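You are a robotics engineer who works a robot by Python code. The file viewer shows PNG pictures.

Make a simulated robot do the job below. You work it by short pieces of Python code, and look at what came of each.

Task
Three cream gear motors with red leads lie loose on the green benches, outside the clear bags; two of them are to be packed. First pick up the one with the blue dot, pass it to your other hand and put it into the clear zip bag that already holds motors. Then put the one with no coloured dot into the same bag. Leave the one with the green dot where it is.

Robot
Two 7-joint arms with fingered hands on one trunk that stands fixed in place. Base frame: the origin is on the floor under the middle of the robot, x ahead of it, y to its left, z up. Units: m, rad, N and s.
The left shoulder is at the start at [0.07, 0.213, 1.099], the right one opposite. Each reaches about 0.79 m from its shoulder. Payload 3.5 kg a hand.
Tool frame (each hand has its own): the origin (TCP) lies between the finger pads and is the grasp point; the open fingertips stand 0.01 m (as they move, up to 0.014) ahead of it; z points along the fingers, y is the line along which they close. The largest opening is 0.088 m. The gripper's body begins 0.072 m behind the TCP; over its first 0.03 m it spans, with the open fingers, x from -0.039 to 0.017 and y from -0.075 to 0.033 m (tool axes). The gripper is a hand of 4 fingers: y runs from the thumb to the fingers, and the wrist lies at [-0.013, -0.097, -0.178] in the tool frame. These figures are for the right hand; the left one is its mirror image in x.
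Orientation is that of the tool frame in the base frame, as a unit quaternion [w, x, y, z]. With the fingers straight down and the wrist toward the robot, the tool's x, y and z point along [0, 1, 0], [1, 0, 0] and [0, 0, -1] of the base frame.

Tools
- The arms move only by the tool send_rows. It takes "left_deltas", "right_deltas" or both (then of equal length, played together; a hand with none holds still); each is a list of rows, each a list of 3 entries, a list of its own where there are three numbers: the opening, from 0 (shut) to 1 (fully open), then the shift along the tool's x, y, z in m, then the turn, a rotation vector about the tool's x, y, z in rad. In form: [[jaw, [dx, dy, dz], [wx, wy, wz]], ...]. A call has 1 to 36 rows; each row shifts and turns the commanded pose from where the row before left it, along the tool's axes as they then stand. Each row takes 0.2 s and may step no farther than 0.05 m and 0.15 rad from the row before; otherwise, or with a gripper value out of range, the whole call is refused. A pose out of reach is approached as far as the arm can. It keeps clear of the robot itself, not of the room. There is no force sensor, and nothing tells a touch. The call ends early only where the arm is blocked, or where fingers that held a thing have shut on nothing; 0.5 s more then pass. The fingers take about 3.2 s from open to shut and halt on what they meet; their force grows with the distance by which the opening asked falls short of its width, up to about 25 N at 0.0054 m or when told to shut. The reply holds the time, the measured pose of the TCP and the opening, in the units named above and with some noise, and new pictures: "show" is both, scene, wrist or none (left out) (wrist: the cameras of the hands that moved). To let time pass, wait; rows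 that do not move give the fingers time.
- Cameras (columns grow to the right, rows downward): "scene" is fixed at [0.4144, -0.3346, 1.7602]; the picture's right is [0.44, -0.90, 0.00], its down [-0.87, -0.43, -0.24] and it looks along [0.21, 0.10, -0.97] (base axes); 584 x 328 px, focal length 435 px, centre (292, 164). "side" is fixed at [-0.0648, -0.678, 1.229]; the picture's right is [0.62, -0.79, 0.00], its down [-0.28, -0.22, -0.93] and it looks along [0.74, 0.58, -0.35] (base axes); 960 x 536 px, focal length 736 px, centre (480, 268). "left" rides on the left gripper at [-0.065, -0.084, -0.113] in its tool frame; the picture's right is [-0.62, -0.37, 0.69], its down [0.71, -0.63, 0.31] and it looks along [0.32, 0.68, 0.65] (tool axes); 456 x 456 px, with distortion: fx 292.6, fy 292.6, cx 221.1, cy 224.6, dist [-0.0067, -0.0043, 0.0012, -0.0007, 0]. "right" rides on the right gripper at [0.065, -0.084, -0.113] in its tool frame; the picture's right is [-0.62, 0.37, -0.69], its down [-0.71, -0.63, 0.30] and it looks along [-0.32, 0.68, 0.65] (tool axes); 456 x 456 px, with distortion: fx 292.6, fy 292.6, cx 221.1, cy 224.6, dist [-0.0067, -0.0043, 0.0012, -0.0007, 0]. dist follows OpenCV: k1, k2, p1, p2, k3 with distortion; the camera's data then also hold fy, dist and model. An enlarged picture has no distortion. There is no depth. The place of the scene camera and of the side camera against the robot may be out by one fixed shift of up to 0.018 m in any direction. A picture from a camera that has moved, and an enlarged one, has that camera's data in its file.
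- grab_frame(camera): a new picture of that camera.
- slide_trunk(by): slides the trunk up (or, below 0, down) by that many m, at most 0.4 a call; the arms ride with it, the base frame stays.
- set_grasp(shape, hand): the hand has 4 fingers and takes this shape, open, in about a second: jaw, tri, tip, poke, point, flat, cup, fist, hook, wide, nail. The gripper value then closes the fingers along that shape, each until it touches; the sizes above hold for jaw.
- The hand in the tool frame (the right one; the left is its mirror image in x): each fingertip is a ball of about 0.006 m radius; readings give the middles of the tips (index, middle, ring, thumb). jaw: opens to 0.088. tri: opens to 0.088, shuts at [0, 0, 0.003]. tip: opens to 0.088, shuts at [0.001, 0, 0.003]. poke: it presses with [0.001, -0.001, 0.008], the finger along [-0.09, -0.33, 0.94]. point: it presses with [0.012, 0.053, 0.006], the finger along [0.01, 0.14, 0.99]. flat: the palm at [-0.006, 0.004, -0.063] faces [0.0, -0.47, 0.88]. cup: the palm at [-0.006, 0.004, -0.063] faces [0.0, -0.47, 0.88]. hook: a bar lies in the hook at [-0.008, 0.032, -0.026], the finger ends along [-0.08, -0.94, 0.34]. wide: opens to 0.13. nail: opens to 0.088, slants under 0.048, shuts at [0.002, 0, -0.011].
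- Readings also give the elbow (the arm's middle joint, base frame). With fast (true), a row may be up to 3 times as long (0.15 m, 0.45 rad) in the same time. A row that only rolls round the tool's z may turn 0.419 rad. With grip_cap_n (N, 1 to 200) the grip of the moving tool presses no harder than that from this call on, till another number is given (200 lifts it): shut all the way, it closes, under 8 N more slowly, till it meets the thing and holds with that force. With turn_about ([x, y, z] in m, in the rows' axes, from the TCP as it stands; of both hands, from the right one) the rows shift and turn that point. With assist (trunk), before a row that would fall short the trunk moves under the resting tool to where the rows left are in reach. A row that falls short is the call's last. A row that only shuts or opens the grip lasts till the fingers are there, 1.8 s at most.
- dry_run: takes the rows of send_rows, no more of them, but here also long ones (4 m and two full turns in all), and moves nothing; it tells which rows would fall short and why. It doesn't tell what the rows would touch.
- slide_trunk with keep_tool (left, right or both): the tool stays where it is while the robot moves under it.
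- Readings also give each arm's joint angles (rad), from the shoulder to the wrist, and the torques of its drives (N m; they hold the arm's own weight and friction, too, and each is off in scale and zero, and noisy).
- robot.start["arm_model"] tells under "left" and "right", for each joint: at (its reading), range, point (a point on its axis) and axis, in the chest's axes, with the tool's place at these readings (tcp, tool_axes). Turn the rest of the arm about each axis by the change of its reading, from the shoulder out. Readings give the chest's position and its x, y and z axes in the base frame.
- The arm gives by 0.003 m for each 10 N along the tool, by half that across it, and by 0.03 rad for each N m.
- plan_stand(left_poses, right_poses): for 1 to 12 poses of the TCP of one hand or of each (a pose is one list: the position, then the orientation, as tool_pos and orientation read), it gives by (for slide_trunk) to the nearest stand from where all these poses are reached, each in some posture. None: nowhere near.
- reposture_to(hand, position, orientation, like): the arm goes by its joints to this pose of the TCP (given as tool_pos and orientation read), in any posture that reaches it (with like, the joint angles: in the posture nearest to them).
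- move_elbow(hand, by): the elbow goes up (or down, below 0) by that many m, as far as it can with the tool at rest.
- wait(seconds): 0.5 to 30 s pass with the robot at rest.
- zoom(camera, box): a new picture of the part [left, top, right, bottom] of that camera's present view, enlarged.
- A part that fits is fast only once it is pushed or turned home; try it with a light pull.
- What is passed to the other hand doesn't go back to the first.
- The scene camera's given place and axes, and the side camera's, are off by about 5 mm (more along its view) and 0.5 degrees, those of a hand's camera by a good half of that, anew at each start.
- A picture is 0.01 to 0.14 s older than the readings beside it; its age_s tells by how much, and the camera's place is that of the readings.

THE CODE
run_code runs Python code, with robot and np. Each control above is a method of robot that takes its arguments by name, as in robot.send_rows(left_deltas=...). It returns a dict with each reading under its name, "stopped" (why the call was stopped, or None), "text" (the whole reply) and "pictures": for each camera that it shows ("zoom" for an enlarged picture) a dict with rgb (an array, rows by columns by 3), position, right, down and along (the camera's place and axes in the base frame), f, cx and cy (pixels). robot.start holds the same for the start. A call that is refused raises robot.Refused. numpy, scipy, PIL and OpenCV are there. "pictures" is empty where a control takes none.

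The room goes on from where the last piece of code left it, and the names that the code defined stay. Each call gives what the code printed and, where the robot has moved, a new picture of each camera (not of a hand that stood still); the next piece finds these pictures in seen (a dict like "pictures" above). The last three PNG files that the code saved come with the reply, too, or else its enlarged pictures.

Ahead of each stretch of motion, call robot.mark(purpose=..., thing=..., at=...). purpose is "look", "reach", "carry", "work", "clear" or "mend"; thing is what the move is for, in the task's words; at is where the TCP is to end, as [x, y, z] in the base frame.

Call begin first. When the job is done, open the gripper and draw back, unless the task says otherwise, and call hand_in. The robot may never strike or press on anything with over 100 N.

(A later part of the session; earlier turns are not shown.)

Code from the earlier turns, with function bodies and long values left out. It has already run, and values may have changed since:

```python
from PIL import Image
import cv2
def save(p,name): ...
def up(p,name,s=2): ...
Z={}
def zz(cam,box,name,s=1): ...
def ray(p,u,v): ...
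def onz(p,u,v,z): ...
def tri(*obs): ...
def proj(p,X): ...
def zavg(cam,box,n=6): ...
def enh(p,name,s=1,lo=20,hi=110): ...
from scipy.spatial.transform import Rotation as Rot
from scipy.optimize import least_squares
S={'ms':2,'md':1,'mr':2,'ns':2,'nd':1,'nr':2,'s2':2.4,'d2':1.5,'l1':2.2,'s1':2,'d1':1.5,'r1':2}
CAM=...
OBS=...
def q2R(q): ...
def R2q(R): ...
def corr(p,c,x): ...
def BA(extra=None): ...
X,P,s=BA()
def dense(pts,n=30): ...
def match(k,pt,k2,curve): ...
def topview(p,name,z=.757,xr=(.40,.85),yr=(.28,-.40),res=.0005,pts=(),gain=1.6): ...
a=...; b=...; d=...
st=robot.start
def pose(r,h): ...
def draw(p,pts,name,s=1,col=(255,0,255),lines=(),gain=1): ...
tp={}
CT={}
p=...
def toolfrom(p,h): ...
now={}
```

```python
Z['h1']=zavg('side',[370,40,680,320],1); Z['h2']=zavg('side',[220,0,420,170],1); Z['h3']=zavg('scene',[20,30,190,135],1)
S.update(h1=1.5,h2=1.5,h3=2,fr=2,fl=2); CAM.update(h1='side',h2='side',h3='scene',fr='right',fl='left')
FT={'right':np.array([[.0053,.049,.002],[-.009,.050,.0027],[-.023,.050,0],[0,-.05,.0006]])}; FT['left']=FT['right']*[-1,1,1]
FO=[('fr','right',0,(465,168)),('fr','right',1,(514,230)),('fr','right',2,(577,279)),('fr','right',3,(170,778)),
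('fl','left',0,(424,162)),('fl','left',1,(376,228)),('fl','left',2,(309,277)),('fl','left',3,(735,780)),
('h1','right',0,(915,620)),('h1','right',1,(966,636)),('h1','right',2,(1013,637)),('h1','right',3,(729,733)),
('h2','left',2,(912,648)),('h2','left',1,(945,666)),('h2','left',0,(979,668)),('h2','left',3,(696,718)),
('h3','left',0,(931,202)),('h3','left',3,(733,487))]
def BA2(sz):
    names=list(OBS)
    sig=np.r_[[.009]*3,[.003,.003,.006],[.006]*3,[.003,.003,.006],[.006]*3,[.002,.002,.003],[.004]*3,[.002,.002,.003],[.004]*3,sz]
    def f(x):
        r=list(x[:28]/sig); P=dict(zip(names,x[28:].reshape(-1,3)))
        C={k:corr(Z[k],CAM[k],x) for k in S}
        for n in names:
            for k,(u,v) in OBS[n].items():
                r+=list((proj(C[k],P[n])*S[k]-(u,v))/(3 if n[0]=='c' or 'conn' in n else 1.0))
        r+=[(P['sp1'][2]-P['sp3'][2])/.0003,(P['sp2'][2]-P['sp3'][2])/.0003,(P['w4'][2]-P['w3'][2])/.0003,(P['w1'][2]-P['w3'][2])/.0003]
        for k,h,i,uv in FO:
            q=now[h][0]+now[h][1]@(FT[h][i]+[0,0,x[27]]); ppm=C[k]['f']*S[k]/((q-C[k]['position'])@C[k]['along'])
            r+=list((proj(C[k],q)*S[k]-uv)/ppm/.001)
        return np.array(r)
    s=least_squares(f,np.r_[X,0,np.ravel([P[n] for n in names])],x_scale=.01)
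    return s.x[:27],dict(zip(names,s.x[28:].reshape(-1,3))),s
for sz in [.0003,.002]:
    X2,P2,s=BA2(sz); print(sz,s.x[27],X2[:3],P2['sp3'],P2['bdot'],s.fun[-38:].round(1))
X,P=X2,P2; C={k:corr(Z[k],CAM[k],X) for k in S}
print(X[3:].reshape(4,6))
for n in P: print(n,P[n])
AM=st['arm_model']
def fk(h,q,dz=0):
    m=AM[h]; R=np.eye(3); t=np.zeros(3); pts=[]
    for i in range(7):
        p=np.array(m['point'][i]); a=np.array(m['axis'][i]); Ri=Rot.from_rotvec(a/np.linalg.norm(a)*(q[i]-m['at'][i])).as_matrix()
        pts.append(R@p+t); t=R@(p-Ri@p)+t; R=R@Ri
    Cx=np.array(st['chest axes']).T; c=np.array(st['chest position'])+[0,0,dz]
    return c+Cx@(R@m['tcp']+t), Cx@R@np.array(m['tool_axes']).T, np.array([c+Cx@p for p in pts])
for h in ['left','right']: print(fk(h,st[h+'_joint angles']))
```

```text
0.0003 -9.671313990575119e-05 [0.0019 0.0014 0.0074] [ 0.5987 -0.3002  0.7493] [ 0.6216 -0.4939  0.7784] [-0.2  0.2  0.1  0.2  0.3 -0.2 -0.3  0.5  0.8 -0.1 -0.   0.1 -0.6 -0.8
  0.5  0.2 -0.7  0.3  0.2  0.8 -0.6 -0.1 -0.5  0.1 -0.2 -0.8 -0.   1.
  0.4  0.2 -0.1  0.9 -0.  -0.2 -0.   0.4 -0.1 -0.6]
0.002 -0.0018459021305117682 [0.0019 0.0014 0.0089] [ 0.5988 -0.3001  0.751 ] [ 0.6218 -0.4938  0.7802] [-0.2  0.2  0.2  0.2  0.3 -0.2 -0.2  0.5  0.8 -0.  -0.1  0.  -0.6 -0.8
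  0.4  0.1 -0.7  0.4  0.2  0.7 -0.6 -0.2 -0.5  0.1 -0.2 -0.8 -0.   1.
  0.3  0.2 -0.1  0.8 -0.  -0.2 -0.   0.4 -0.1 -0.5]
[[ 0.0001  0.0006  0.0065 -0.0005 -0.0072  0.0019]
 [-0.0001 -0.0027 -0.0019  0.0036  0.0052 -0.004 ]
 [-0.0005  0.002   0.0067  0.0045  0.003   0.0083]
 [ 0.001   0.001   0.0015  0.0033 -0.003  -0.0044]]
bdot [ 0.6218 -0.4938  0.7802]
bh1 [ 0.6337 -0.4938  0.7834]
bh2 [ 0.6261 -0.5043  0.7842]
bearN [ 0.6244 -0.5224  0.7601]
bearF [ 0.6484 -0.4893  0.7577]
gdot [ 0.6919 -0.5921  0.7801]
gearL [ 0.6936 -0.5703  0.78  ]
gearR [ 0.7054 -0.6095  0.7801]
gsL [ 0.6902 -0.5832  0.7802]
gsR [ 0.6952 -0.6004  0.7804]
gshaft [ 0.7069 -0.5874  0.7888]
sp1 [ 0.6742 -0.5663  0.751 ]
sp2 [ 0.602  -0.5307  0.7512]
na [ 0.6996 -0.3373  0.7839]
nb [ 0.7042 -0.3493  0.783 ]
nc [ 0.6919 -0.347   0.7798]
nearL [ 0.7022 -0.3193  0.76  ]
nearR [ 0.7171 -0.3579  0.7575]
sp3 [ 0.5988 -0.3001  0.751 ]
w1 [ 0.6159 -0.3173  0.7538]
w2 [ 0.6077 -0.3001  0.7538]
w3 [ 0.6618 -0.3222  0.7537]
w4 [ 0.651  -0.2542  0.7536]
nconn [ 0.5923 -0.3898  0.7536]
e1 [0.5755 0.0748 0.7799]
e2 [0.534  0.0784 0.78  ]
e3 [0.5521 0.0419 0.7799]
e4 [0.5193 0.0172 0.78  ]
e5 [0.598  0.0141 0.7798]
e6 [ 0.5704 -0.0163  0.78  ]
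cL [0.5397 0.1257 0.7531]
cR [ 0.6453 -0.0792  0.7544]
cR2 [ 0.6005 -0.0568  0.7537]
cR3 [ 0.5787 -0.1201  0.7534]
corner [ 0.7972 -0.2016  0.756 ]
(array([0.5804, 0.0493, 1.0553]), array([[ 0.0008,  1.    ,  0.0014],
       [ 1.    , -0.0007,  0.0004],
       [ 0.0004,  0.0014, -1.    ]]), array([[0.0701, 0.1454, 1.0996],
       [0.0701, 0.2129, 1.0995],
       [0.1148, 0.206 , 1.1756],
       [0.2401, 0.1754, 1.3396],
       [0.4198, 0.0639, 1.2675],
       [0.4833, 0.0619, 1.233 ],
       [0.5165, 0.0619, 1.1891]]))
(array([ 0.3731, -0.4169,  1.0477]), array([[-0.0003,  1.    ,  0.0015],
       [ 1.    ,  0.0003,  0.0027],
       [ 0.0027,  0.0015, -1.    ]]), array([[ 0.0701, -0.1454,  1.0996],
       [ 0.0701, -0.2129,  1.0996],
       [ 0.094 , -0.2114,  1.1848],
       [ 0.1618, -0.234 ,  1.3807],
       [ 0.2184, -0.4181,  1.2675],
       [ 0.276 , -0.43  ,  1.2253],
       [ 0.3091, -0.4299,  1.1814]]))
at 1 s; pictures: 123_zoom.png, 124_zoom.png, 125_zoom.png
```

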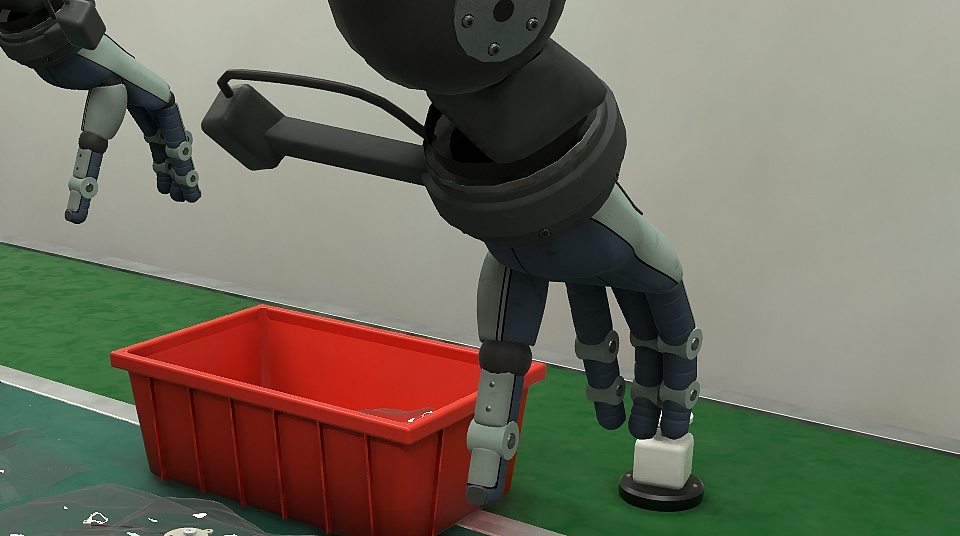

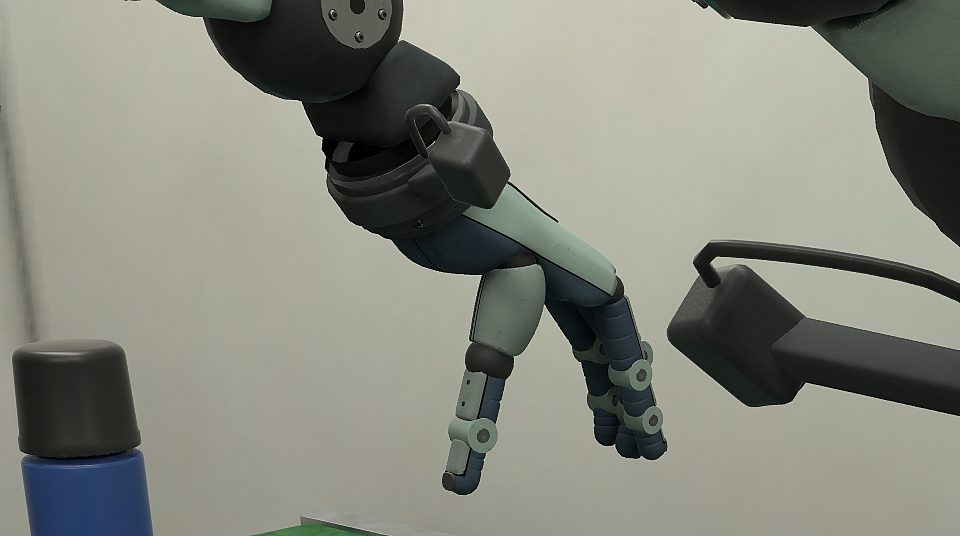

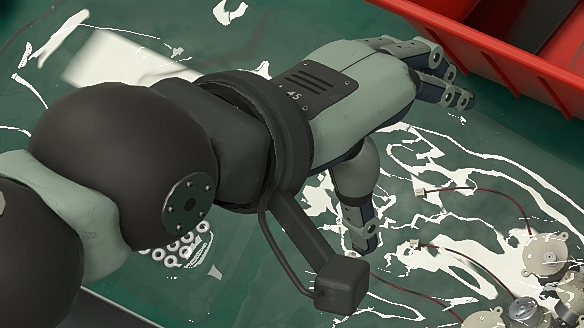

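```python
X,P,s=BA2(.001); C={k:corr(Z[k],CAM[k],X) for k in S}; print(P['sp3'])
TZ=.750
rad=np.radians
def ori(h,psi,th,phi):
    "heading of z, pitch down, roll (0: index side up, 90: fingers over thumb)"
    psi,th,phi=rad(psi),rad(th),rad(phi)
    z=np.array([np.cos(th)*np.cos(psi),np.cos(th)*np.sin(psi),-np.sin(th)])
    l=np.array([-np.sin(psi),np.cos(psi),0]); u=np.cross(z,l)
    y=(l if h=='left' else -l)*np.cos(phi)+u*np.sin(phi)
    return np.stack([np.cross(y,z),y,z],1)
def ik(h,t,R,q0,dz=0,wq=.002):
    lo,hi=np.array(AM[h]['range']).T
    def f(q):
        a,B,_=fk(h,q,dz); return np.r_[a-t,.2*Rot.from_matrix(B@R.T).as_rotvec(),wq*(q-q0)]
    s=least_squares(f,np.clip(q0,lo+.06,hi-.06),bounds=(lo+.05,hi-.05),max_nfev=40)
    return s.x,np.linalg.norm(s.fun[:6])
qL=np.array(st['left_joint angles']); qR=np.array(st['right_joint angles'])
for dz in [0,-.1]:
  for (psi,th,phi) in [(0,35,25),(20,35,25),(-20,35,25),(0,45,45),(20,45,45),(20,55,90),(40,55,90)]:
    out=[]
    for t in [(.59,-.15,.775),(.655,-.025,.775)]:
        q,e=ik('left',np.array(t),ori('left',psi,th,phi),qL,dz); out.append((q.round(2),round(e,3)))
    print(dz,psi,th,phi,*out)
```

```text
[ 0.5987 -0.3001  0.75  ]
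0 0 35 25 (array([ 1.05, -0.35,  1.34,  0.84, -0.05,  1.63, -0.32]), np.float64(0.046)) (array([ 1.1 , -0.35,  1.35,  0.49,  0.26,  1.43, -0.05]), np.float64(0.0))
0 20 35 25 (array([ 1.02, -0.35,  1.48,  0.85, -0.  ,  1.79, -0.24]), np.float64(0.089)) (array([ 1.06, -0.35,  1.51,  0.51, -0.01,  1.62, -0.28]), np.float64(0.041))
0 -20 35 25 (array([ 1.07, -0.35,  1.19,  0.82, -0.13,  1.44, -0.39]), np.float64(0.004)) (array([ 1.39, -0.35,  0.73,  0.83,  0.96,  0.97,  0.98]), np.float64(0.0))
0 0 45 45 (array([ 1.07, -0.35,  1.32,  0.84, -0.07,  1.56, -0.7 ]), np.float64(0.029)) (array([ 1.24, -0.35,  1.17,  0.57,  0.81,  1.23,  0.18]), np.float64(0.0))
0 20 45 45 (array([ 1.04, -0.35,  1.45,  0.85, -0.01,  1.73, -0.61]), np.float64(0.071)) (array([ 1.07, -0.35,  1.47,  0.5 , -0.01,  1.55, -0.64]), np.float64(0.023))
0 20 55 90 (array([ 1.09, -0.35,  1.36,  0.84, -0.07,  1.47, -1.31]), np.float64(0.02)) (array([ 1.34, -0.35,  1.03,  0.65,  0.91,  1.03, -0.21]), np.float64(0.0))
0 40 55 90 (array([ 1.07, -0.35,  1.48,  0.85, -0.02,  1.64, -1.2 ]), np.float64(0.062)) (array([ 1.1 , -0.35,  1.5 ,  0.49, -0.  ,  1.46, -1.23]), np.float64(0.014))
-0.1 0 35 25 (array([ 1.19, -0.35,  1.49,  0.98,  0.01,  1.8 , -0.43]), np.float64(0.03)) (array([ 1.34, -0.35,  1.56,  0.61,  1.1 ,  1.5 ,  0.54]), np.float64(0.0))
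-0.1 20 35 25 (array([ 1.16, -0.35,  1.57,  0.97,  0.  ,  1.96, -0.37]), np.float64(0.075)) (array([ 1.2 , -0.35,  1.6 ,  0.61,  0.01,  1.8 , -0.41]), np.float64(0.02))
-0.1 -20 35 25 (array([ 1.25, -0.29,  1.5 ,  1.08,  0.54,  1.61, -0.03]), np.float64(0.0)) (array([ 1.72, -0.35,  0.75,  1.12,  1.2 ,  0.8 ,  1.24]), np.float64(0.0))
-0.1 0 45 45 (array([ 1.21, -0.35,  1.49,  0.98,  0.  ,  1.73, -0.8 ]), np.float64(0.012)) (array([ 1.49, -0.35,  1.24,  0.73,  1.32,  1.13,  0.56]), np.float64(0.0))
-0.1 20 45 45 (array([ 1.18, -0.35,  1.57,  0.97,  0.  ,  1.89, -0.74]), np.float64(0.058)) (array([ 1.23, -0.35,  1.6 ,  0.61,  0.04,  1.72, -0.75]), np.float64(0.003))
-0.1 20 55 90 (array([ 1.22, -0.35,  1.55,  0.97,  0.02,  1.63, -1.41]), np.float64(0.005)) (array([ 1.64, -0.35,  1.03,  0.87,  1.25,  0.85,  0.09]), np.float64(0.0))
-0.1 40 55 90 (array([ 1.2 , -0.35,  1.6 ,  0.97,  0.  ,  1.8 , -1.33]), np.float64(0.049)) (array([ 1.3 , -0.35,  1.71,  0.59,  0.5 ,  1.61, -0.97]), np.float64(0.0))
at 1 s; pictures: none, as the robot has not moved
```

```python
def unit(v): v=np.array(v,float); return v/np.linalg.norm(v)
def mframe(eA,eB,top):
    c=(eA+eB)/2; y=unit(eB-eA); z=unit(top-c); z=unit(z-y*(z@y)); return c-.0015*z,np.stack([np.cross(y,z),y,z],1)
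btop=tri((C['ms'],316/2,311/2),(C['md'],143,186),(C['mr'],307/2,290/2)); ntop=(P['na']+P['nb']+P['nc'])/3
print(btop,ntop)
MB=mframe(P['bearF'],P['bearN'],btop[0]); MN=mframe(P['nearL'],P['nearR'],ntop)
gy=unit(P['gearL']-P['gearR']); MG=((P['gearL']+P['gearR'])/2,np.stack([np.cross(gy,[0,0,-1]),gy,[0,0,-1]],1))
print(MB,MN,sep='\n'); print(unit(np.cross(P['nb']-P['na'],P['nc']-P['na'])),MN[1].T@(ntop-MN[0]),MG[1].T@(P['gshaft']-MG[0]))
def mlines(M):
    t,R=M; a=np.linspace(0,2*np.pi,40); L=[]
    for cx,cy,r,z in [(0,0,.0172,0),(0,0,.0165,.014),(0,0,.0122,.018),(0,0,.0122,.029),(0,.0205,.0033,.0015),(0,-.0205,.0033,.0015),(-.008,0,.0025,-.0087)]:
        L.append(t+np.stack([cx+r*np.cos(a),cy+r*np.sin(a),z+0*a],1)@R.T)
    return L
draw(C['md'],[],'o1',1.5,lines=mlines(MB)+mlines(MG)); draw(C['nd'],[],'o2',1.5,lines=mlines(MN)); draw(C['ms'],[],'o3',2,lines=mlines(MB)+mlines(MG))
```

```text
(array([ 0.6269, -0.4972,  0.7817]), [0.0001, 0.0002, 0.0002]) [ 0.6985 -0.3446  0.7812]
(array([ 0.6368, -0.5063,  0.7566]), array([[-0.7312, -0.5857, -0.3497],
       [ 0.4946, -0.8083,  0.3196],
       [-0.4698,  0.0607,  0.8807]]))
(array([ 0.7102, -0.3383,  0.7564]), array([[-0.8342,  0.3597, -0.4179],
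       [-0.2922, -0.9311, -0.2182],
       [-0.4677, -0.0599,  0.8819]]))
[ 0.2764  0.171  -0.9457] [-0.      0.0002  0.0281] [-0.0078  0.0002 -0.0087]
at 1 s; pictures: o1.png, o2.png, o3.png
```

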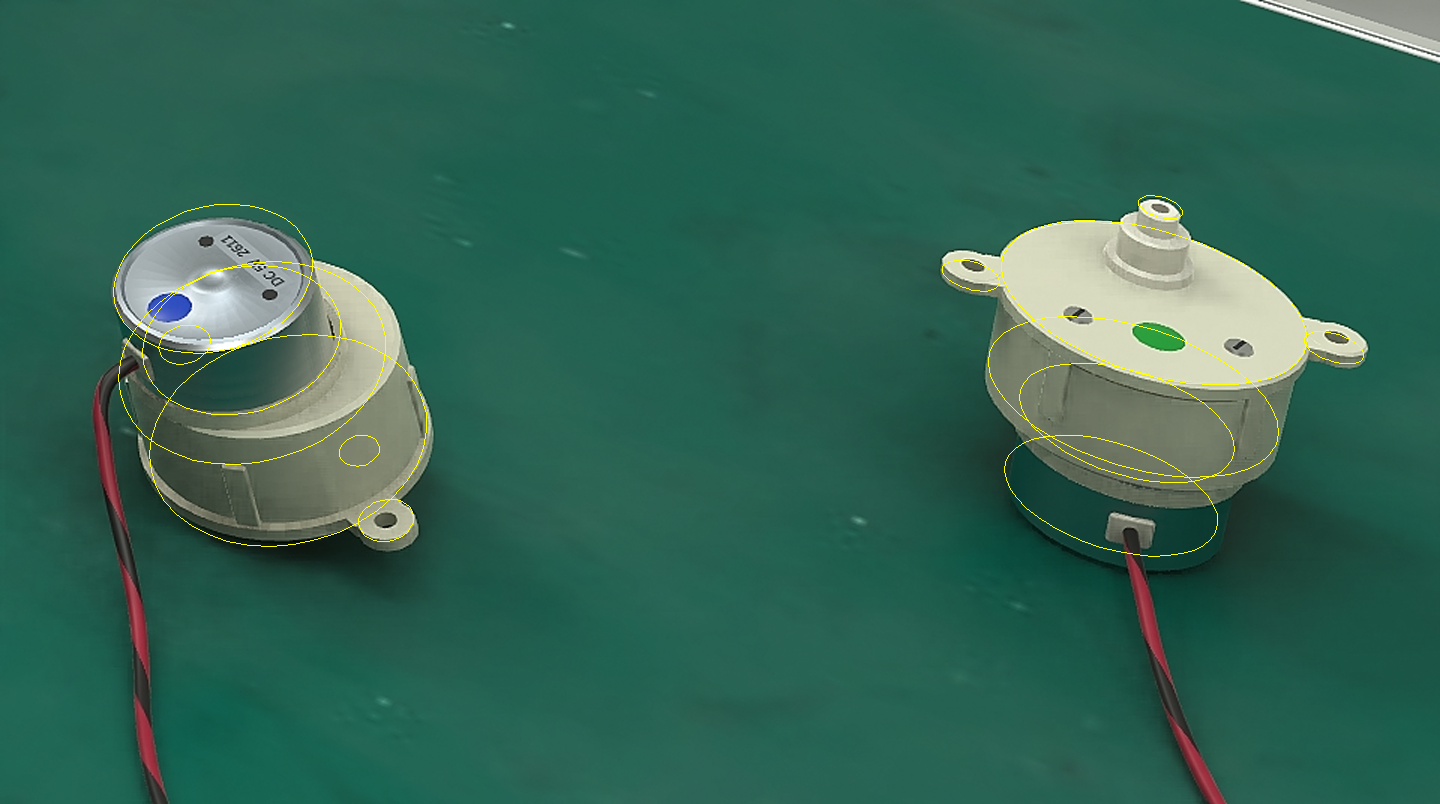

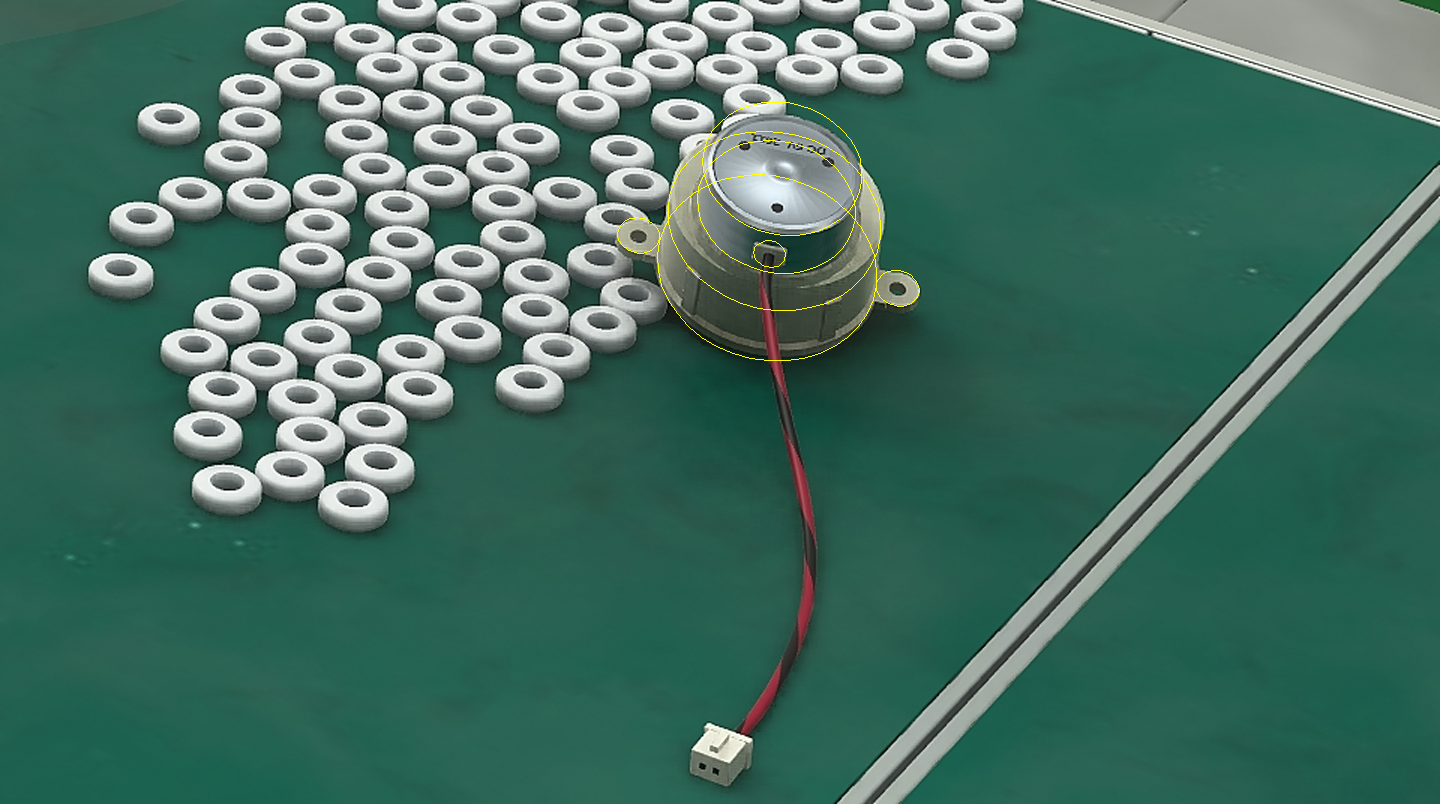

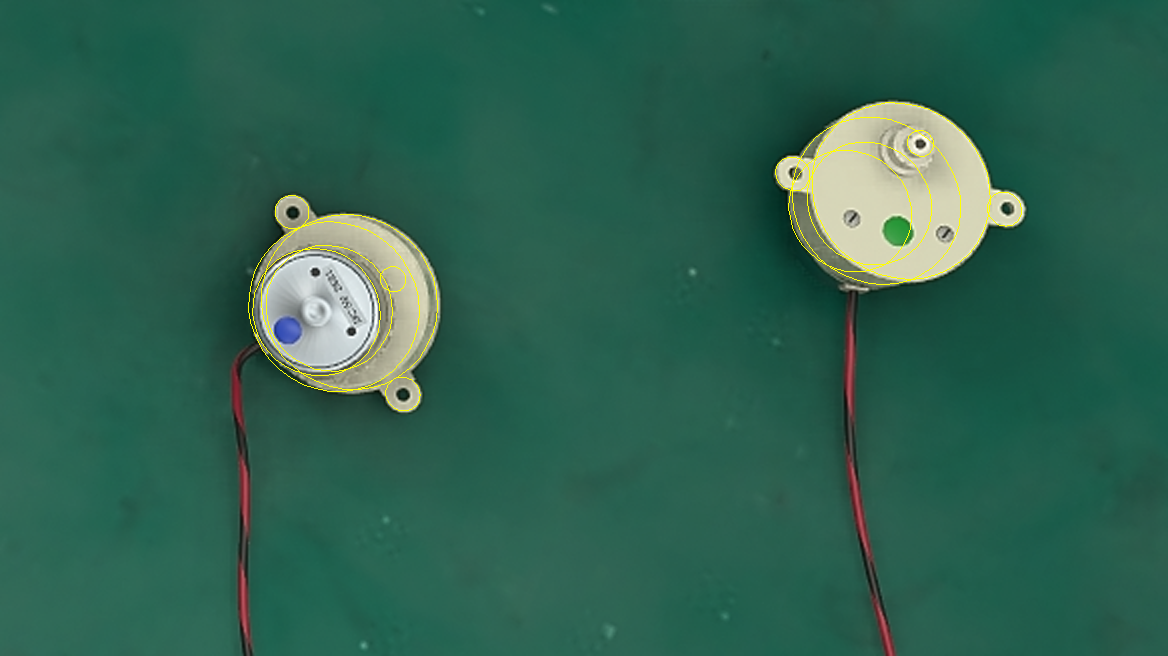

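```python
def mframe(eA,eB,top):
    c=(eA+eB)/2; y=unit(eB-eA); z=unit(top-c); z=unit(z-y*(z@y)); R=np.stack([np.cross(y,z),y,z],1)@Rot.from_rotvec([0,-np.arctan2(.0036,.0268),0]).as_matrix(); return c-.0015*R[:,2],R
MB=mframe(P['bearF'],P['bearN'],btop[0]); MN=mframe(P['nearL'],P['nearR'],ntop); print(MB,MN)
def mlines(M):
    t,R=M; a=np.linspace(0,2*np.pi,40); L=[]
    for cx,cy,r,z in [(0,0,.0172,0),(0,0,.0165,.0147),(.0036,0,.0115,.018),(.0036,0,.0115,.0283),(0,.0205,.0033,.0015),(0,-.0205,.0033,.0015),(-.008,0,.0025,-.0087)]:
        L.append(t+np.stack([cx+r*np.cos(a),cy+r*np.sin(a),z+0*a],1)@R.T)
    return L
def Rx(d): return Rot.from_rotvec([rad(d),0,0]).as_matrix()
def Ry(d): return Rot.from_rotvec([0,rad(d),0]).as_matrix()
def Rz(d): return Rot.from_rotvec([0,0,rad(d)]).as_matrix()
RG=MB[1]@Rx(180)
def PL(t,R): return [float(v) for v in t]+R2q(R)
for dz in [-.1,-.15,-.2,-.25]:
    print('dz',dz)
    L=[('right',MB[0]+.011*MB[1][:,2],RG),('right',[.58,-.2,.92],ori('right',90,20,90)),('right',[.58,-.2,.92],ori('right',110,20,90)),('left',[.58,-.2,.92],ori('left',-90,0,0)),('left',[.58,-.2,.92],ori('left',-70,0,0)),
       ('left',[.59,-.15,.772],ori('left',0,45,35)),('left',[.655,-.025,.772],ori('left',20,45,35)),('right',MN[0]+[0,0,.01],ori('right',-30,90,90)),('right',[.63,-.05,.772],ori('right',80,40,30))]
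    for h,t,R in L:
        q,e=ik(h,np.array(t),R,qL if h=='left' else qR,dz); print(h,np.round(t,2),q.round(2),round(e,3),fk(h,q,dz)[2][3].round(2))
r=robot.plan_stand(left_poses=[PL(t,R) for h,t,R in L if h=='left'],right_poses=[PL(t,R) for h,t,R in L if h=='right']); print(r['text'])
```

```text
(array([ 0.6367, -0.5062,  0.7565]), array([[-0.7713, -0.5857, -0.2492],
       [ 0.5327, -0.8083,  0.2509],
       [-0.3484,  0.0607,  0.9354]])) (array([ 0.71  , -0.3383,  0.7563]), array([[-0.8824,  0.3597, -0.3032],
       [-0.3186, -0.9311, -0.1774],
       [-0.3461, -0.0599,  0.9363]]))
dz -0.1
right [ 0.63 -0.5   0.77] [ 1.72  0.74  0.24  0.48 -0.47 -0.9  -1.4 ] 0.001 [ 0.29 -0.41  1.  ]
right [ 0.58 -0.2   0.92] [ 1.17  0.64  1.96  0.7  -0.5  -1.6  -1.22] 0.0 [ 0.31 -0.37  0.91]
right [ 0.58 -0.2   0.92] [ 1.33  0.47  1.87  0.37 -0.   -1.96 -1.58] 0.027 [ 0.34 -0.32  0.94]
left [ 0.58 -0.2   0.92] [ 1.74  0.07  0.91  1.39 -0.49  0.41  0.3 ] 0.0 [0.36 0.21 1.03]
left [ 0.58 -0.2   0.92] [ 1.89 -0.09  0.85  1.54 -0.2   0.97  0.64] 0.0 [0.35 0.16 1.07]
left [ 0.59 -0.15  0.77] [ 1.18 -0.35  1.56  0.97  0.    1.76 -0.7 ] 0.021 [0.32 0.08 0.9 ]
left [ 0.66 -0.02  0.77] [ 1.21 -0.35  1.68  0.61  0.02  1.75 -0.65] 0.012 [0.32 0.08 0.91]
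right [ 0.71 -0.34  0.77] [ 1.87 -0.01 -0.45  0.86 -0.14 -0.44  0.62] 0.0 [ 0.36 -0.22  1.06]
right [ 0.63 -0.05  0.77] [ 1.85  0.06 -0.11  1.31 -1.02  0.4  -0.02] 0.0 [ 0.36 -0.24  1.05]
dz -0.15
right [ 0.63 -0.5   0.77] [ 1.86  0.73  0.15  0.52 -0.5  -0.95 -1.34] 0.0 [ 0.29 -0.41  0.98]
right [ 0.58 -0.2   0.92] [ 1.25  0.68  1.93  0.76 -0.6  -1.54 -1.06] 0.0 [ 0.31 -0.38  0.88]
right [ 0.58 -0.2   0.92] [ 1.4   0.46  1.91  0.36 -0.   -1.96 -1.48] 0.022 [ 0.34 -0.32  0.91]
left [ 0.58 -0.2   0.92] [ 1.86  0.09  0.95  1.44 -0.4   0.41  0.4 ] 0.0 [0.36 0.22 1.02]
left [ 0.58 -0.2   0.92] [ 1.99 -0.04  0.96  1.58 -0.02  0.92  0.73] 0.0 [0.34 0.18 1.05]
left [ 0.59 -0.15  0.77] [ 1.25 -0.35  1.63  1.02 -0.    1.83 -0.78] 0.018 [0.32 0.08 0.87]
left [ 0.66 -0.02  0.77] [ 1.29 -0.35  1.73  0.65  0.03  1.82 -0.73] 0.006 [0.33 0.08 0.88]
right [ 0.71 -0.34  0.77] [ 1.97 -0.01 -0.46  0.88 -0.17 -0.51  0.61] 0.0 [ 0.35 -0.22  1.04]
right [ 0.63 -0.05  0.77] [ 2.    0.06 -0.13  1.4  -1.01  0.37  0.02] 0.0 [ 0.35 -0.23  1.04]
dz -0.2
right [ 0.63 -0.5   0.77] [ 1.96  0.72  0.14  0.51 -0.46 -1.04 -1.34] 0.0 [ 0.29 -0.4   0.96]
right [ 0.58 -0.2   0.92] [ 1.35  0.69  1.9   0.78 -0.64 -1.49 -0.94] 0.0 [ 0.31 -0.38  0.85]
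right [ 0.58 -0.2   0.92] [ 1.49  0.45  1.95  0.33 -0.   -1.96 -1.39] 0.019 [ 0.35 -0.32  0.89]
left [ 0.58 -0.2   0.92] [ 1.97  0.11  0.99  1.46 -0.29  0.38  0.49] 0.0 [0.35 0.22 1.  ]
left [ 0.58 -0.2   0.92] [ 2.1  -0.02  1.04  1.59  0.14  0.84  0.84] 0.0 [0.33 0.18 1.03]
left [ 0.59 -0.15  0.77] [ 1.32 -0.35  1.7   1.07 -0.03  1.88 -0.89] 0.017 [0.33 0.08 0.84]
left [ 0.66 -0.02  0.77] [ 1.91 -0.35  0.95  0.92  1.42  0.39  1.03] 0.079 [0.33 0.09 0.97]
right [ 0.71 -0.34  0.77] [ 2.05 -0.01 -0.46  0.86 -0.19 -0.61  0.59] 0.0 [ 0.34 -0.22  1.01]
right [ 0.63 -0.05  0.77] [ 2.13  0.05 -0.14  1.46 -0.99  0.32  0.08] 0.0 [ 0.33 -0.23  1.03]
dz -0.25
right [ 0.63 -0.5   0.77] [ 2.02  0.7   0.2   0.44 -0.34 -1.17 -1.39] 0.001 [ 0.29 -0.4   0.92]
right [ 0.58 -0.2   0.92] [ 1.45  0.69  1.87  0.77 -0.64 -1.47 -0.86] 0.0 [ 0.32 -0.38  0.83]
right [ 0.58 -0.2   0.92] [ 1.58  0.42  1.97  0.27 -0.   -1.96 -1.29] 0.019 [ 0.35 -0.31  0.86]
left [ 0.58 -0.2   0.92] [ 2.07  0.12  1.04  1.45 -0.2   0.32  0.58] 0.0 [0.34 0.22 0.98]
left [ 0.58 -0.2   0.92] [ 2.21 -0.01  1.09  1.56  0.26  0.74  0.94] 0.0 [0.32 0.18 1.01]
left [ 0.59 -0.15  0.77] [ 2.   -0.35  1.28  1.12  1.42  0.6   0.87] 0.083 [0.32 0.09 0.95]
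left [ 0.66 -0.02  0.77] [ 2.07 -0.35  0.91  1.    1.42  0.25  1.05] 0.079 [0.31 0.09 0.96]
right [ 0.71 -0.34  0.77] [ 2.11  0.01 -0.45  0.79 -0.19 -0.73  0.56] 0.0 [ 0.34 -0.23  0.98]
right [ 0.63 -0.05  0.77] [ 2.26  0.04 -0.15  1.49 -0.97  0.26  0.16] 0.0 [ 0.32 -0.23  1.01]
by: None
at 1 s; pictures: scene, side
```

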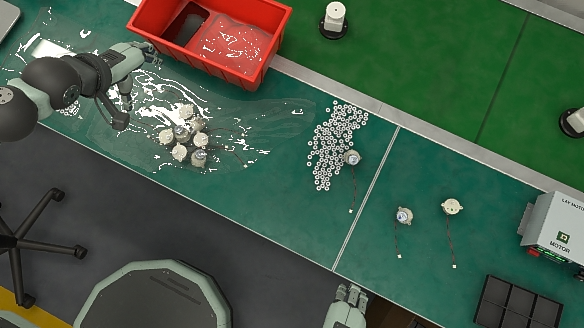

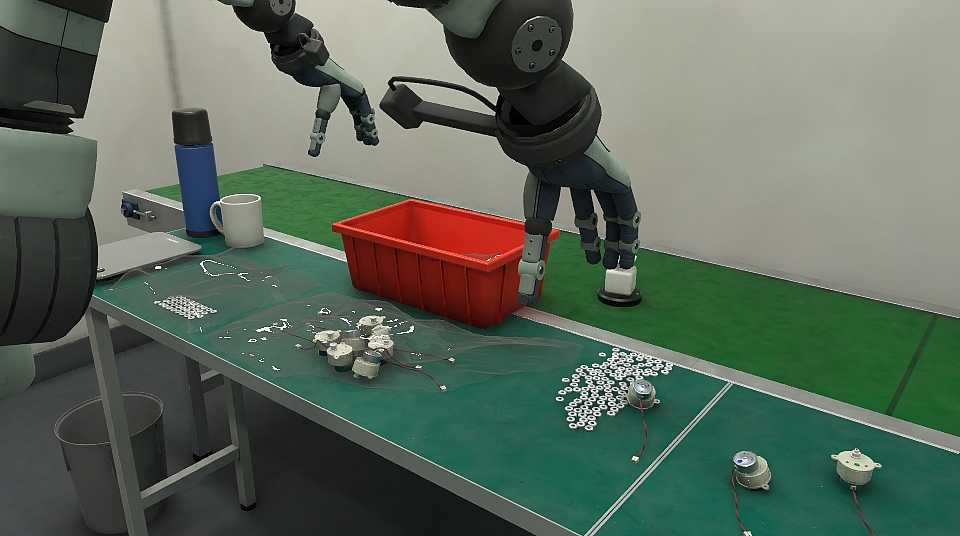

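```python
from scipy.spatial.transform import Slerp
from scipy.ndimage import gaussian_filter1d
cur={h:now[h] for h in now}; jaw={'left':1.,'right':1.}; last=st
def upd(r):
    global last
    last=r
    for h in ['left','right']:
        if h+'_tool_pos' in r: cur[h]=pose(r,h)
    return r
def path(h,wps,n=None,v=.035,w=.12,smooth=.06,start=None):
    "wps: (t,R,jaw); rounded corners, eased ends; gives poses"
    s0=start or (cur[h][0],cur[h][1],jaw[h]); W=[s0]+[(np.array(t,float),R,j) for t,R,j in wps]
    d=[max(np.linalg.norm(b[0]-a[0])/v,Rot.from_matrix(a[1].T@b[1]).magnitude()/w,1e-3) for a,b in zip(W[:-1],W[1:])]
    s=np.r_[0,np.cumsum(d)]; T=s[-1]; s/=T; u=np.linspace(0,1,401)
    Q=Slerp(s,Rot.from_matrix([x[1] for x in W]))(u).as_quat()
    for i in range(1,len(Q)):
        if Q[i]@Q[i-1]<0: Q[i]*=-1
    A=np.c_[np.stack([np.interp(u,s,[x[0][k] for x in W]) for k in range(3)],1),Q,np.interp(u,s,[x[2] for x in W])]
    if len(W)>2 and smooth>0:
        E=np.r_[2*A[0]-A[:0:-1],A,2*A[-1]-A[-2::-1]]; A=gaussian_filter1d(E,smooth*400,axis=0)[400:801]
    n=n or int(np.ceil(T))+1
    sp=np.ones(n)
    if n>=3: sp[0]=sp[-1]=.5
    uu=np.cumsum(sp)/sp.sum(); B=np.stack([np.interp(uu,u,A[:,k]) for k in range(8)],1)
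    return [(b[:3],Rot.from_quat(b[3:7]).as_matrix(),float(np.clip(b[7],0,1))) for b in B]
def rows(h,ps,start=None):
    t,R=(start or cur[h])[:2]; out=[]
    for a,B,j in ps:
        out.append([j,(R.T@(a-t)).tolist(),Rot.from_matrix(R.T@B).as_rotvec().tolist()]); t,R=a,B
    return out
def dry(**k): 
    r=robot.dry_run(**{h+'_deltas':rows(h,ps) for h,ps in k.items()}); return r['text']
def go(opt={},**k):
    r=upd(robot.send_rows(**{h+'_deltas':rows(h,ps) for h,ps in k.items()},**opt))
    print('stopped:',r['stopped'],'clock',r['clock'],'chest',r['chest position'])
    for h,ps in k.items():
        jaw[h]=ps[-1][2]
        print(h,len(ps),'rows; pos',cur[h][0],'err',cur[h][0]-ps[-1][0],'rot',Rot.from_matrix(cur[h][1]@ps[-1][1].T).as_rotvec(),'open',r[h+'_opening'],'\n q',r[h+'_joint angles'],'tau',r[h+'_joint torques'],'\n tips',r[h+'_fingertips'],'elbow',r[h+'_elbow'])
    return r
RG=MB[1]@Rx(180)@Rz(14); print(RG,np.degrees(np.arctan2(RG[1,1],RG[0,1])))
TG=MB[0]+.0120*MB[1][:,2]+.0012*RG[:,0]
robot.mark(purpose='reach',thing='gear motor with the blue dot',at=TG.tolist())
r=upd(robot.slide_trunk(by=-.12)); print(r['text'])
ps=path('right',[(TG-.06*RG[:,2],RG,.68)])
print(dry(right=ps+[(TG,RG,.68)]))
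```

```text
[[-0.6067  0.7549  0.2492]
 [ 0.7124  0.6554 -0.2509]
 [-0.3527  0.0254 -0.9354]] 40.964811191982285
clock: 2.6
left_tool_pos: [0.5834, 0.0491, 0.9344]
left_orientation: [0.0, 0.707, 0.707, 0.001]
left_opening: 0.0875
left_shape: jaw
left_fingertips: [[-0.0056, 0.0493, 0.0017], [0.009, 0.0508, 0.0026], [0.0234, 0.0494, 0.0007], [0.0004, -0.0502, 0.0003]]
left_joint angles: [2.611, -0.08, 0.515, 1.529, 0.492, -0.429, 0.065]
left_joint torques: [12.14, 2.21, 1.29, -5.3, 0.0, 0.37, 0.06]
left_elbow: [0.2424, 0.1739, 1.2189]
right_tool_pos: [0.3755, -0.4194, 0.9264]
right_orientation: [-0.001, 0.707, 0.707, 0.001]
right_opening: 0.0877
right_shape: jaw
right_fingertips: [[0.0056, 0.0487, 0.0026], [-0.0093, 0.0501, 0.0027], [-0.0229, 0.0506, -0.0002], [-0.0003, -0.0498, 0.0006]]
right_joint angles: [2.869, -0.017, -1.134, 2.143, -0.878, -0.339, -0.529]
right_joint torques: [6.33, -4.49, -0.84, -3.62, -0.44, 0.47, 0.05]
right_elbow: [0.1628, -0.2355, 1.2618]
trunk travel left (down, up): [-0.542, 0.298]
chest position: [0.0025, -0.0004, 0.9783]
chest axes: [[1.0, 0.0, -0.0022], [0.0, 1.0, 0.0009], [0.0022, -0.0009, 1.0]]
every row is in reach
right fingertips at the last pose, as now bent (base frame): [[0.667, -0.466, 0.766], [0.676, -0.476, 0.77], [0.684, -0.485, 0.777], [0.595, -0.534, 0.766]]
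at 3 s; pictures: scene, right, left, side
```

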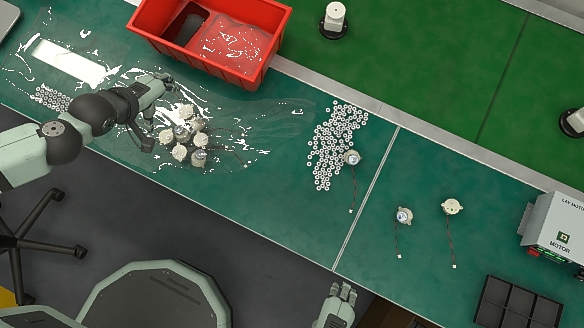

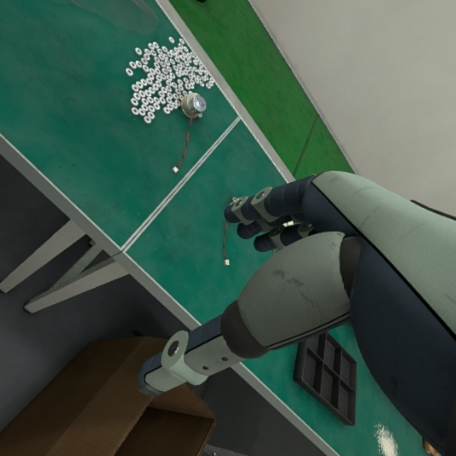

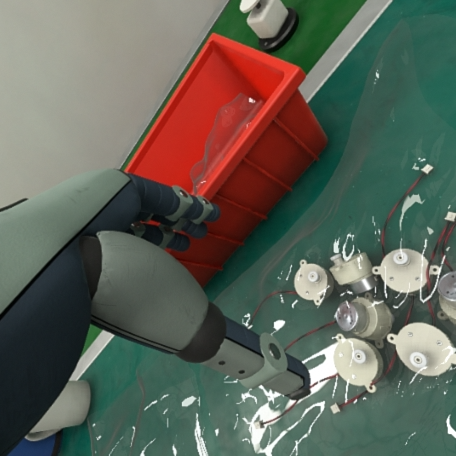

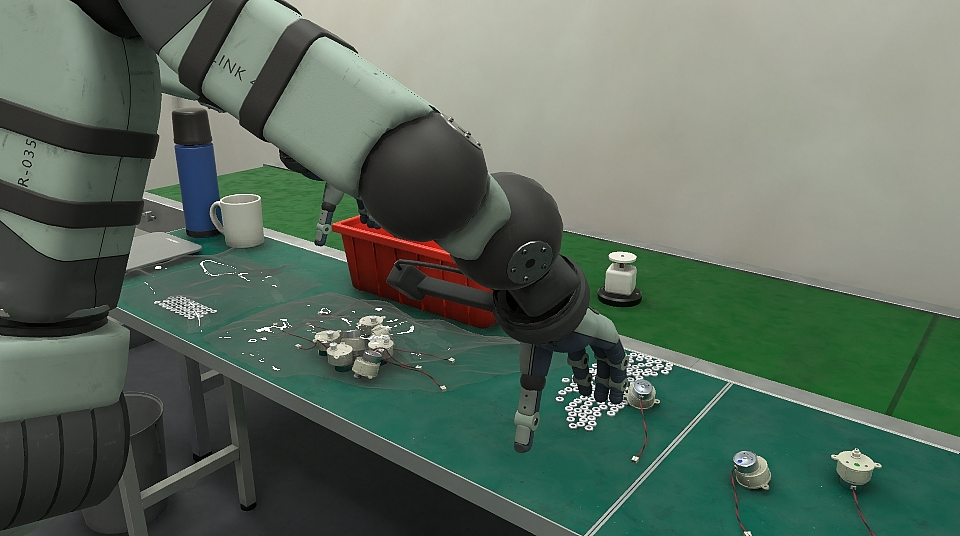

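```python
Z['l2']=zavg('left',[200,0,456,456],4); S['l2']=2; CAM['l2']='left'
ps=path('right',[(TG-.075*RG[:,2],RG,.68),(TG-.04*RG[:,2],RG,.68)])
r=go(right=ps)
def look(cam,c,half,name,lines=(),pts=(),gain=1.3,n=2):
    "enlarge around the 3D point c"
    f=corr(robot.grab_frame(camera=cam)['pictures'][cam],cam,X); H,W=f['rgb'].shape[:2]
    u,v=proj(f,c); hv=half*f['f']/((np.array(c)-f['position'])@f['along']); hv=min(hv,H/2); hu=hv*W/H
    u=np.clip(u,hu,W-hu); v=np.clip(v,hv,H-hv)
    Z[name]=zavg(cam,[int(u-hu),int(v-hv),int(u+hu),int(v+hv)],n); CAM[name]=cam; S[name]={'scene':2,'side':1.25}.get(cam,2)
    C[name]=corr(Z[name],cam,X); draw(C[name],pts,name,S[name],lines=lines,gain=gain); return C[name]
def tips(h): return [cur[h][0]+cur[h][1]@np.array(f) for f in last[h+'_fingertips']]
look('right',TG,.07,'g1',mlines(MB),tips('right')); look('side',TG+[0,0,.02],.055,'g2',mlines(MB),tips('right')); look('scene',TG,.07,'g3',mlines(MB),tips('right'))
```

```text
stopped: None clock 5.6 chest [0.0041, -0.002, 0.9787]
right 10 rows; pos [ 0.6236 -0.4921  0.8051] err [0.0006 0.0002 0.0004] rot [-0.0004  0.003  -0.0018] open 0.0635 
 q [2.028, 0.513, -0.649, 0.82, -1.005, -0.298, -0.696] tau [15.83, -5.07, -0.64, -3.84, -0.25, 0.53, 0.07] 
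 tips [[0.0051, 0.0358, 0.0036], [-0.0093, 0.036, 0.0031], [-0.0235, 0.0363, 0.0008], [-0.0004, -0.0365, 0.0025]] elbow [0.304, -0.3707, 1.07]
at 6 s; pictures: scene, right, side, g1.png, g2.png, g3.png
```

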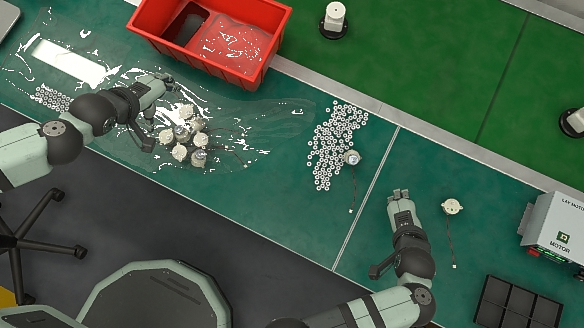

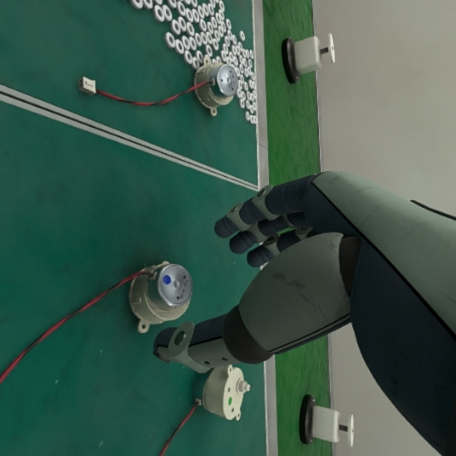

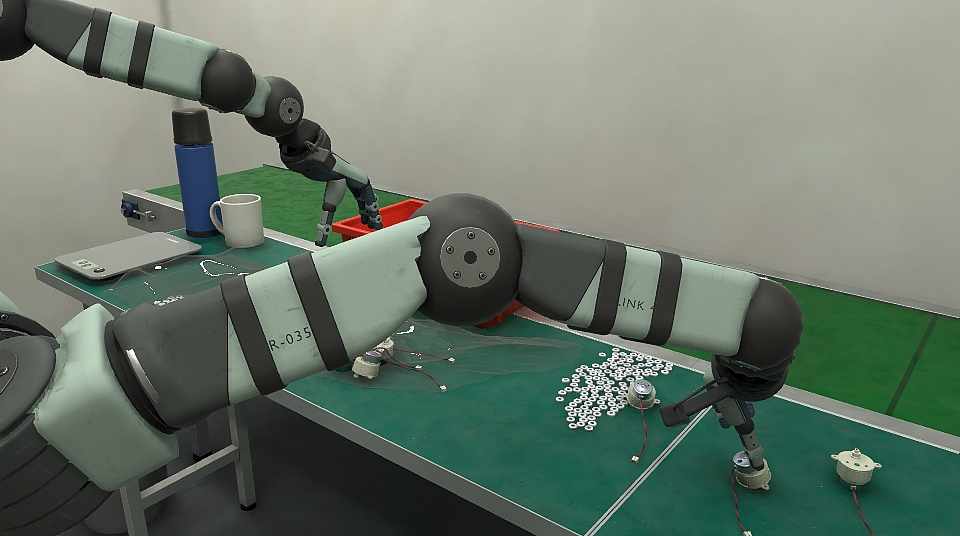

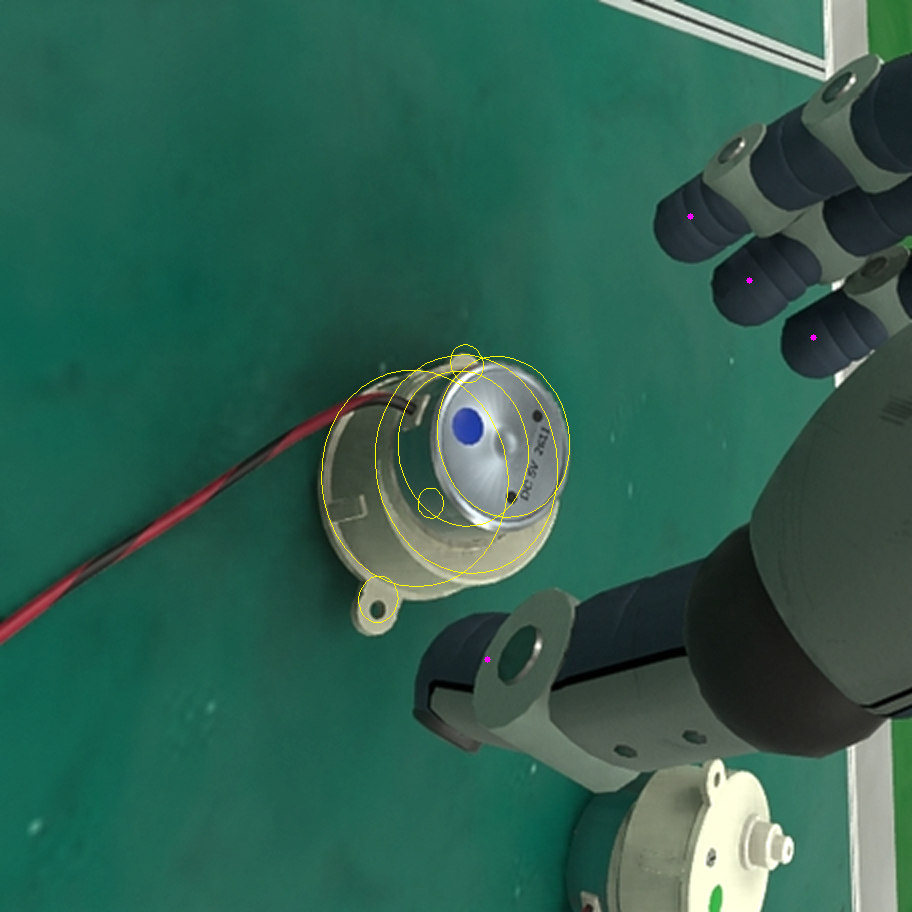

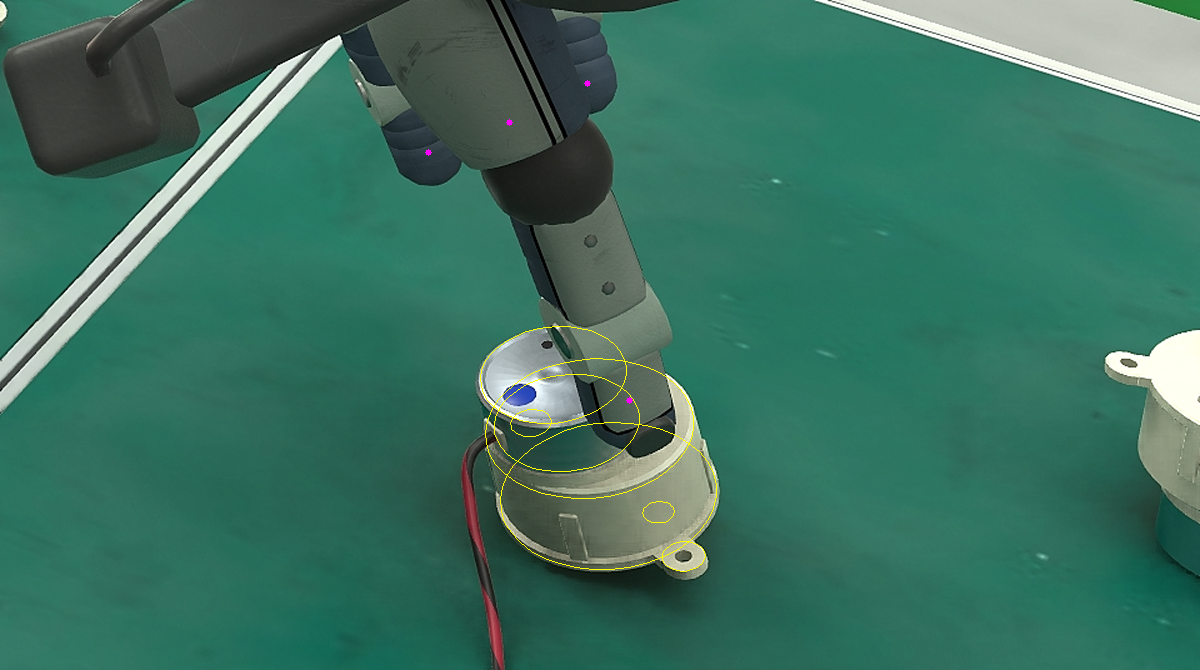

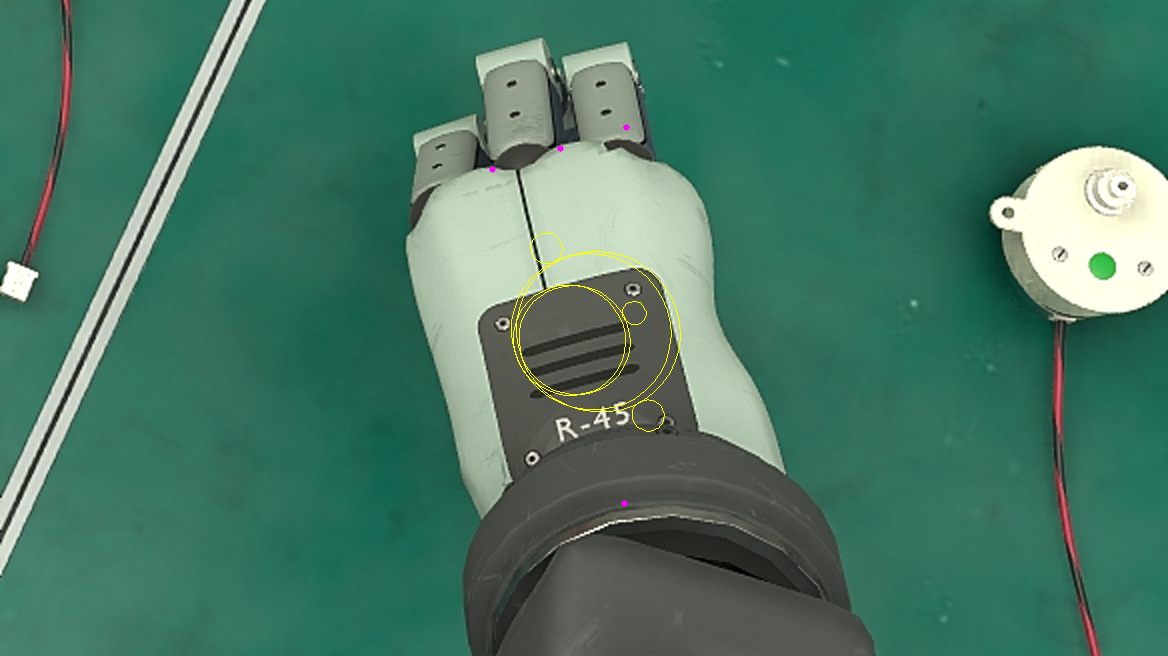

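```python
dd=.0009*C['g1']['down']; TG=TG+dd; MB=(MB[0]+dd,MB[1])
ps=path('right',[(TG,RG,.55)],n=4)+[(TG,RG,.29)]
r=go(dict(grip_cap_n=15),right=ps)
look('right',TG,.05,'g1',mlines(MB),tips('right')); look('side',TG+[0,0,.0],.055,'g2',mlines(MB),tips('right'))
```

```text
stopped: None clock 8.0 chest [0.0042, -0.0021, 0.9786]
right 5 rows; pos [ 0.6316 -0.5033  0.7675] err [-0.0014 -0.      0.0002] rot [-0.0013 -0.0049  0.0073] open 0.027 
 q [1.876, 0.588, -0.536, 0.654, -0.979, -0.314, -0.702] tau [15.46, -2.96, 0.22, -4.5, -0.2, 0.46, 0.09] 
 tips [[0.005, 0.0194, 0.0026], [-0.0081, 0.021, 0.0037], [-0.0224, 0.0144, -0.0001], [-0.0004, -0.0186, 0.0012]] elbow [0.3021, -0.3904, 1.024]
at 8 s; pictures: scene, right, side, g1.png, g2.png
```

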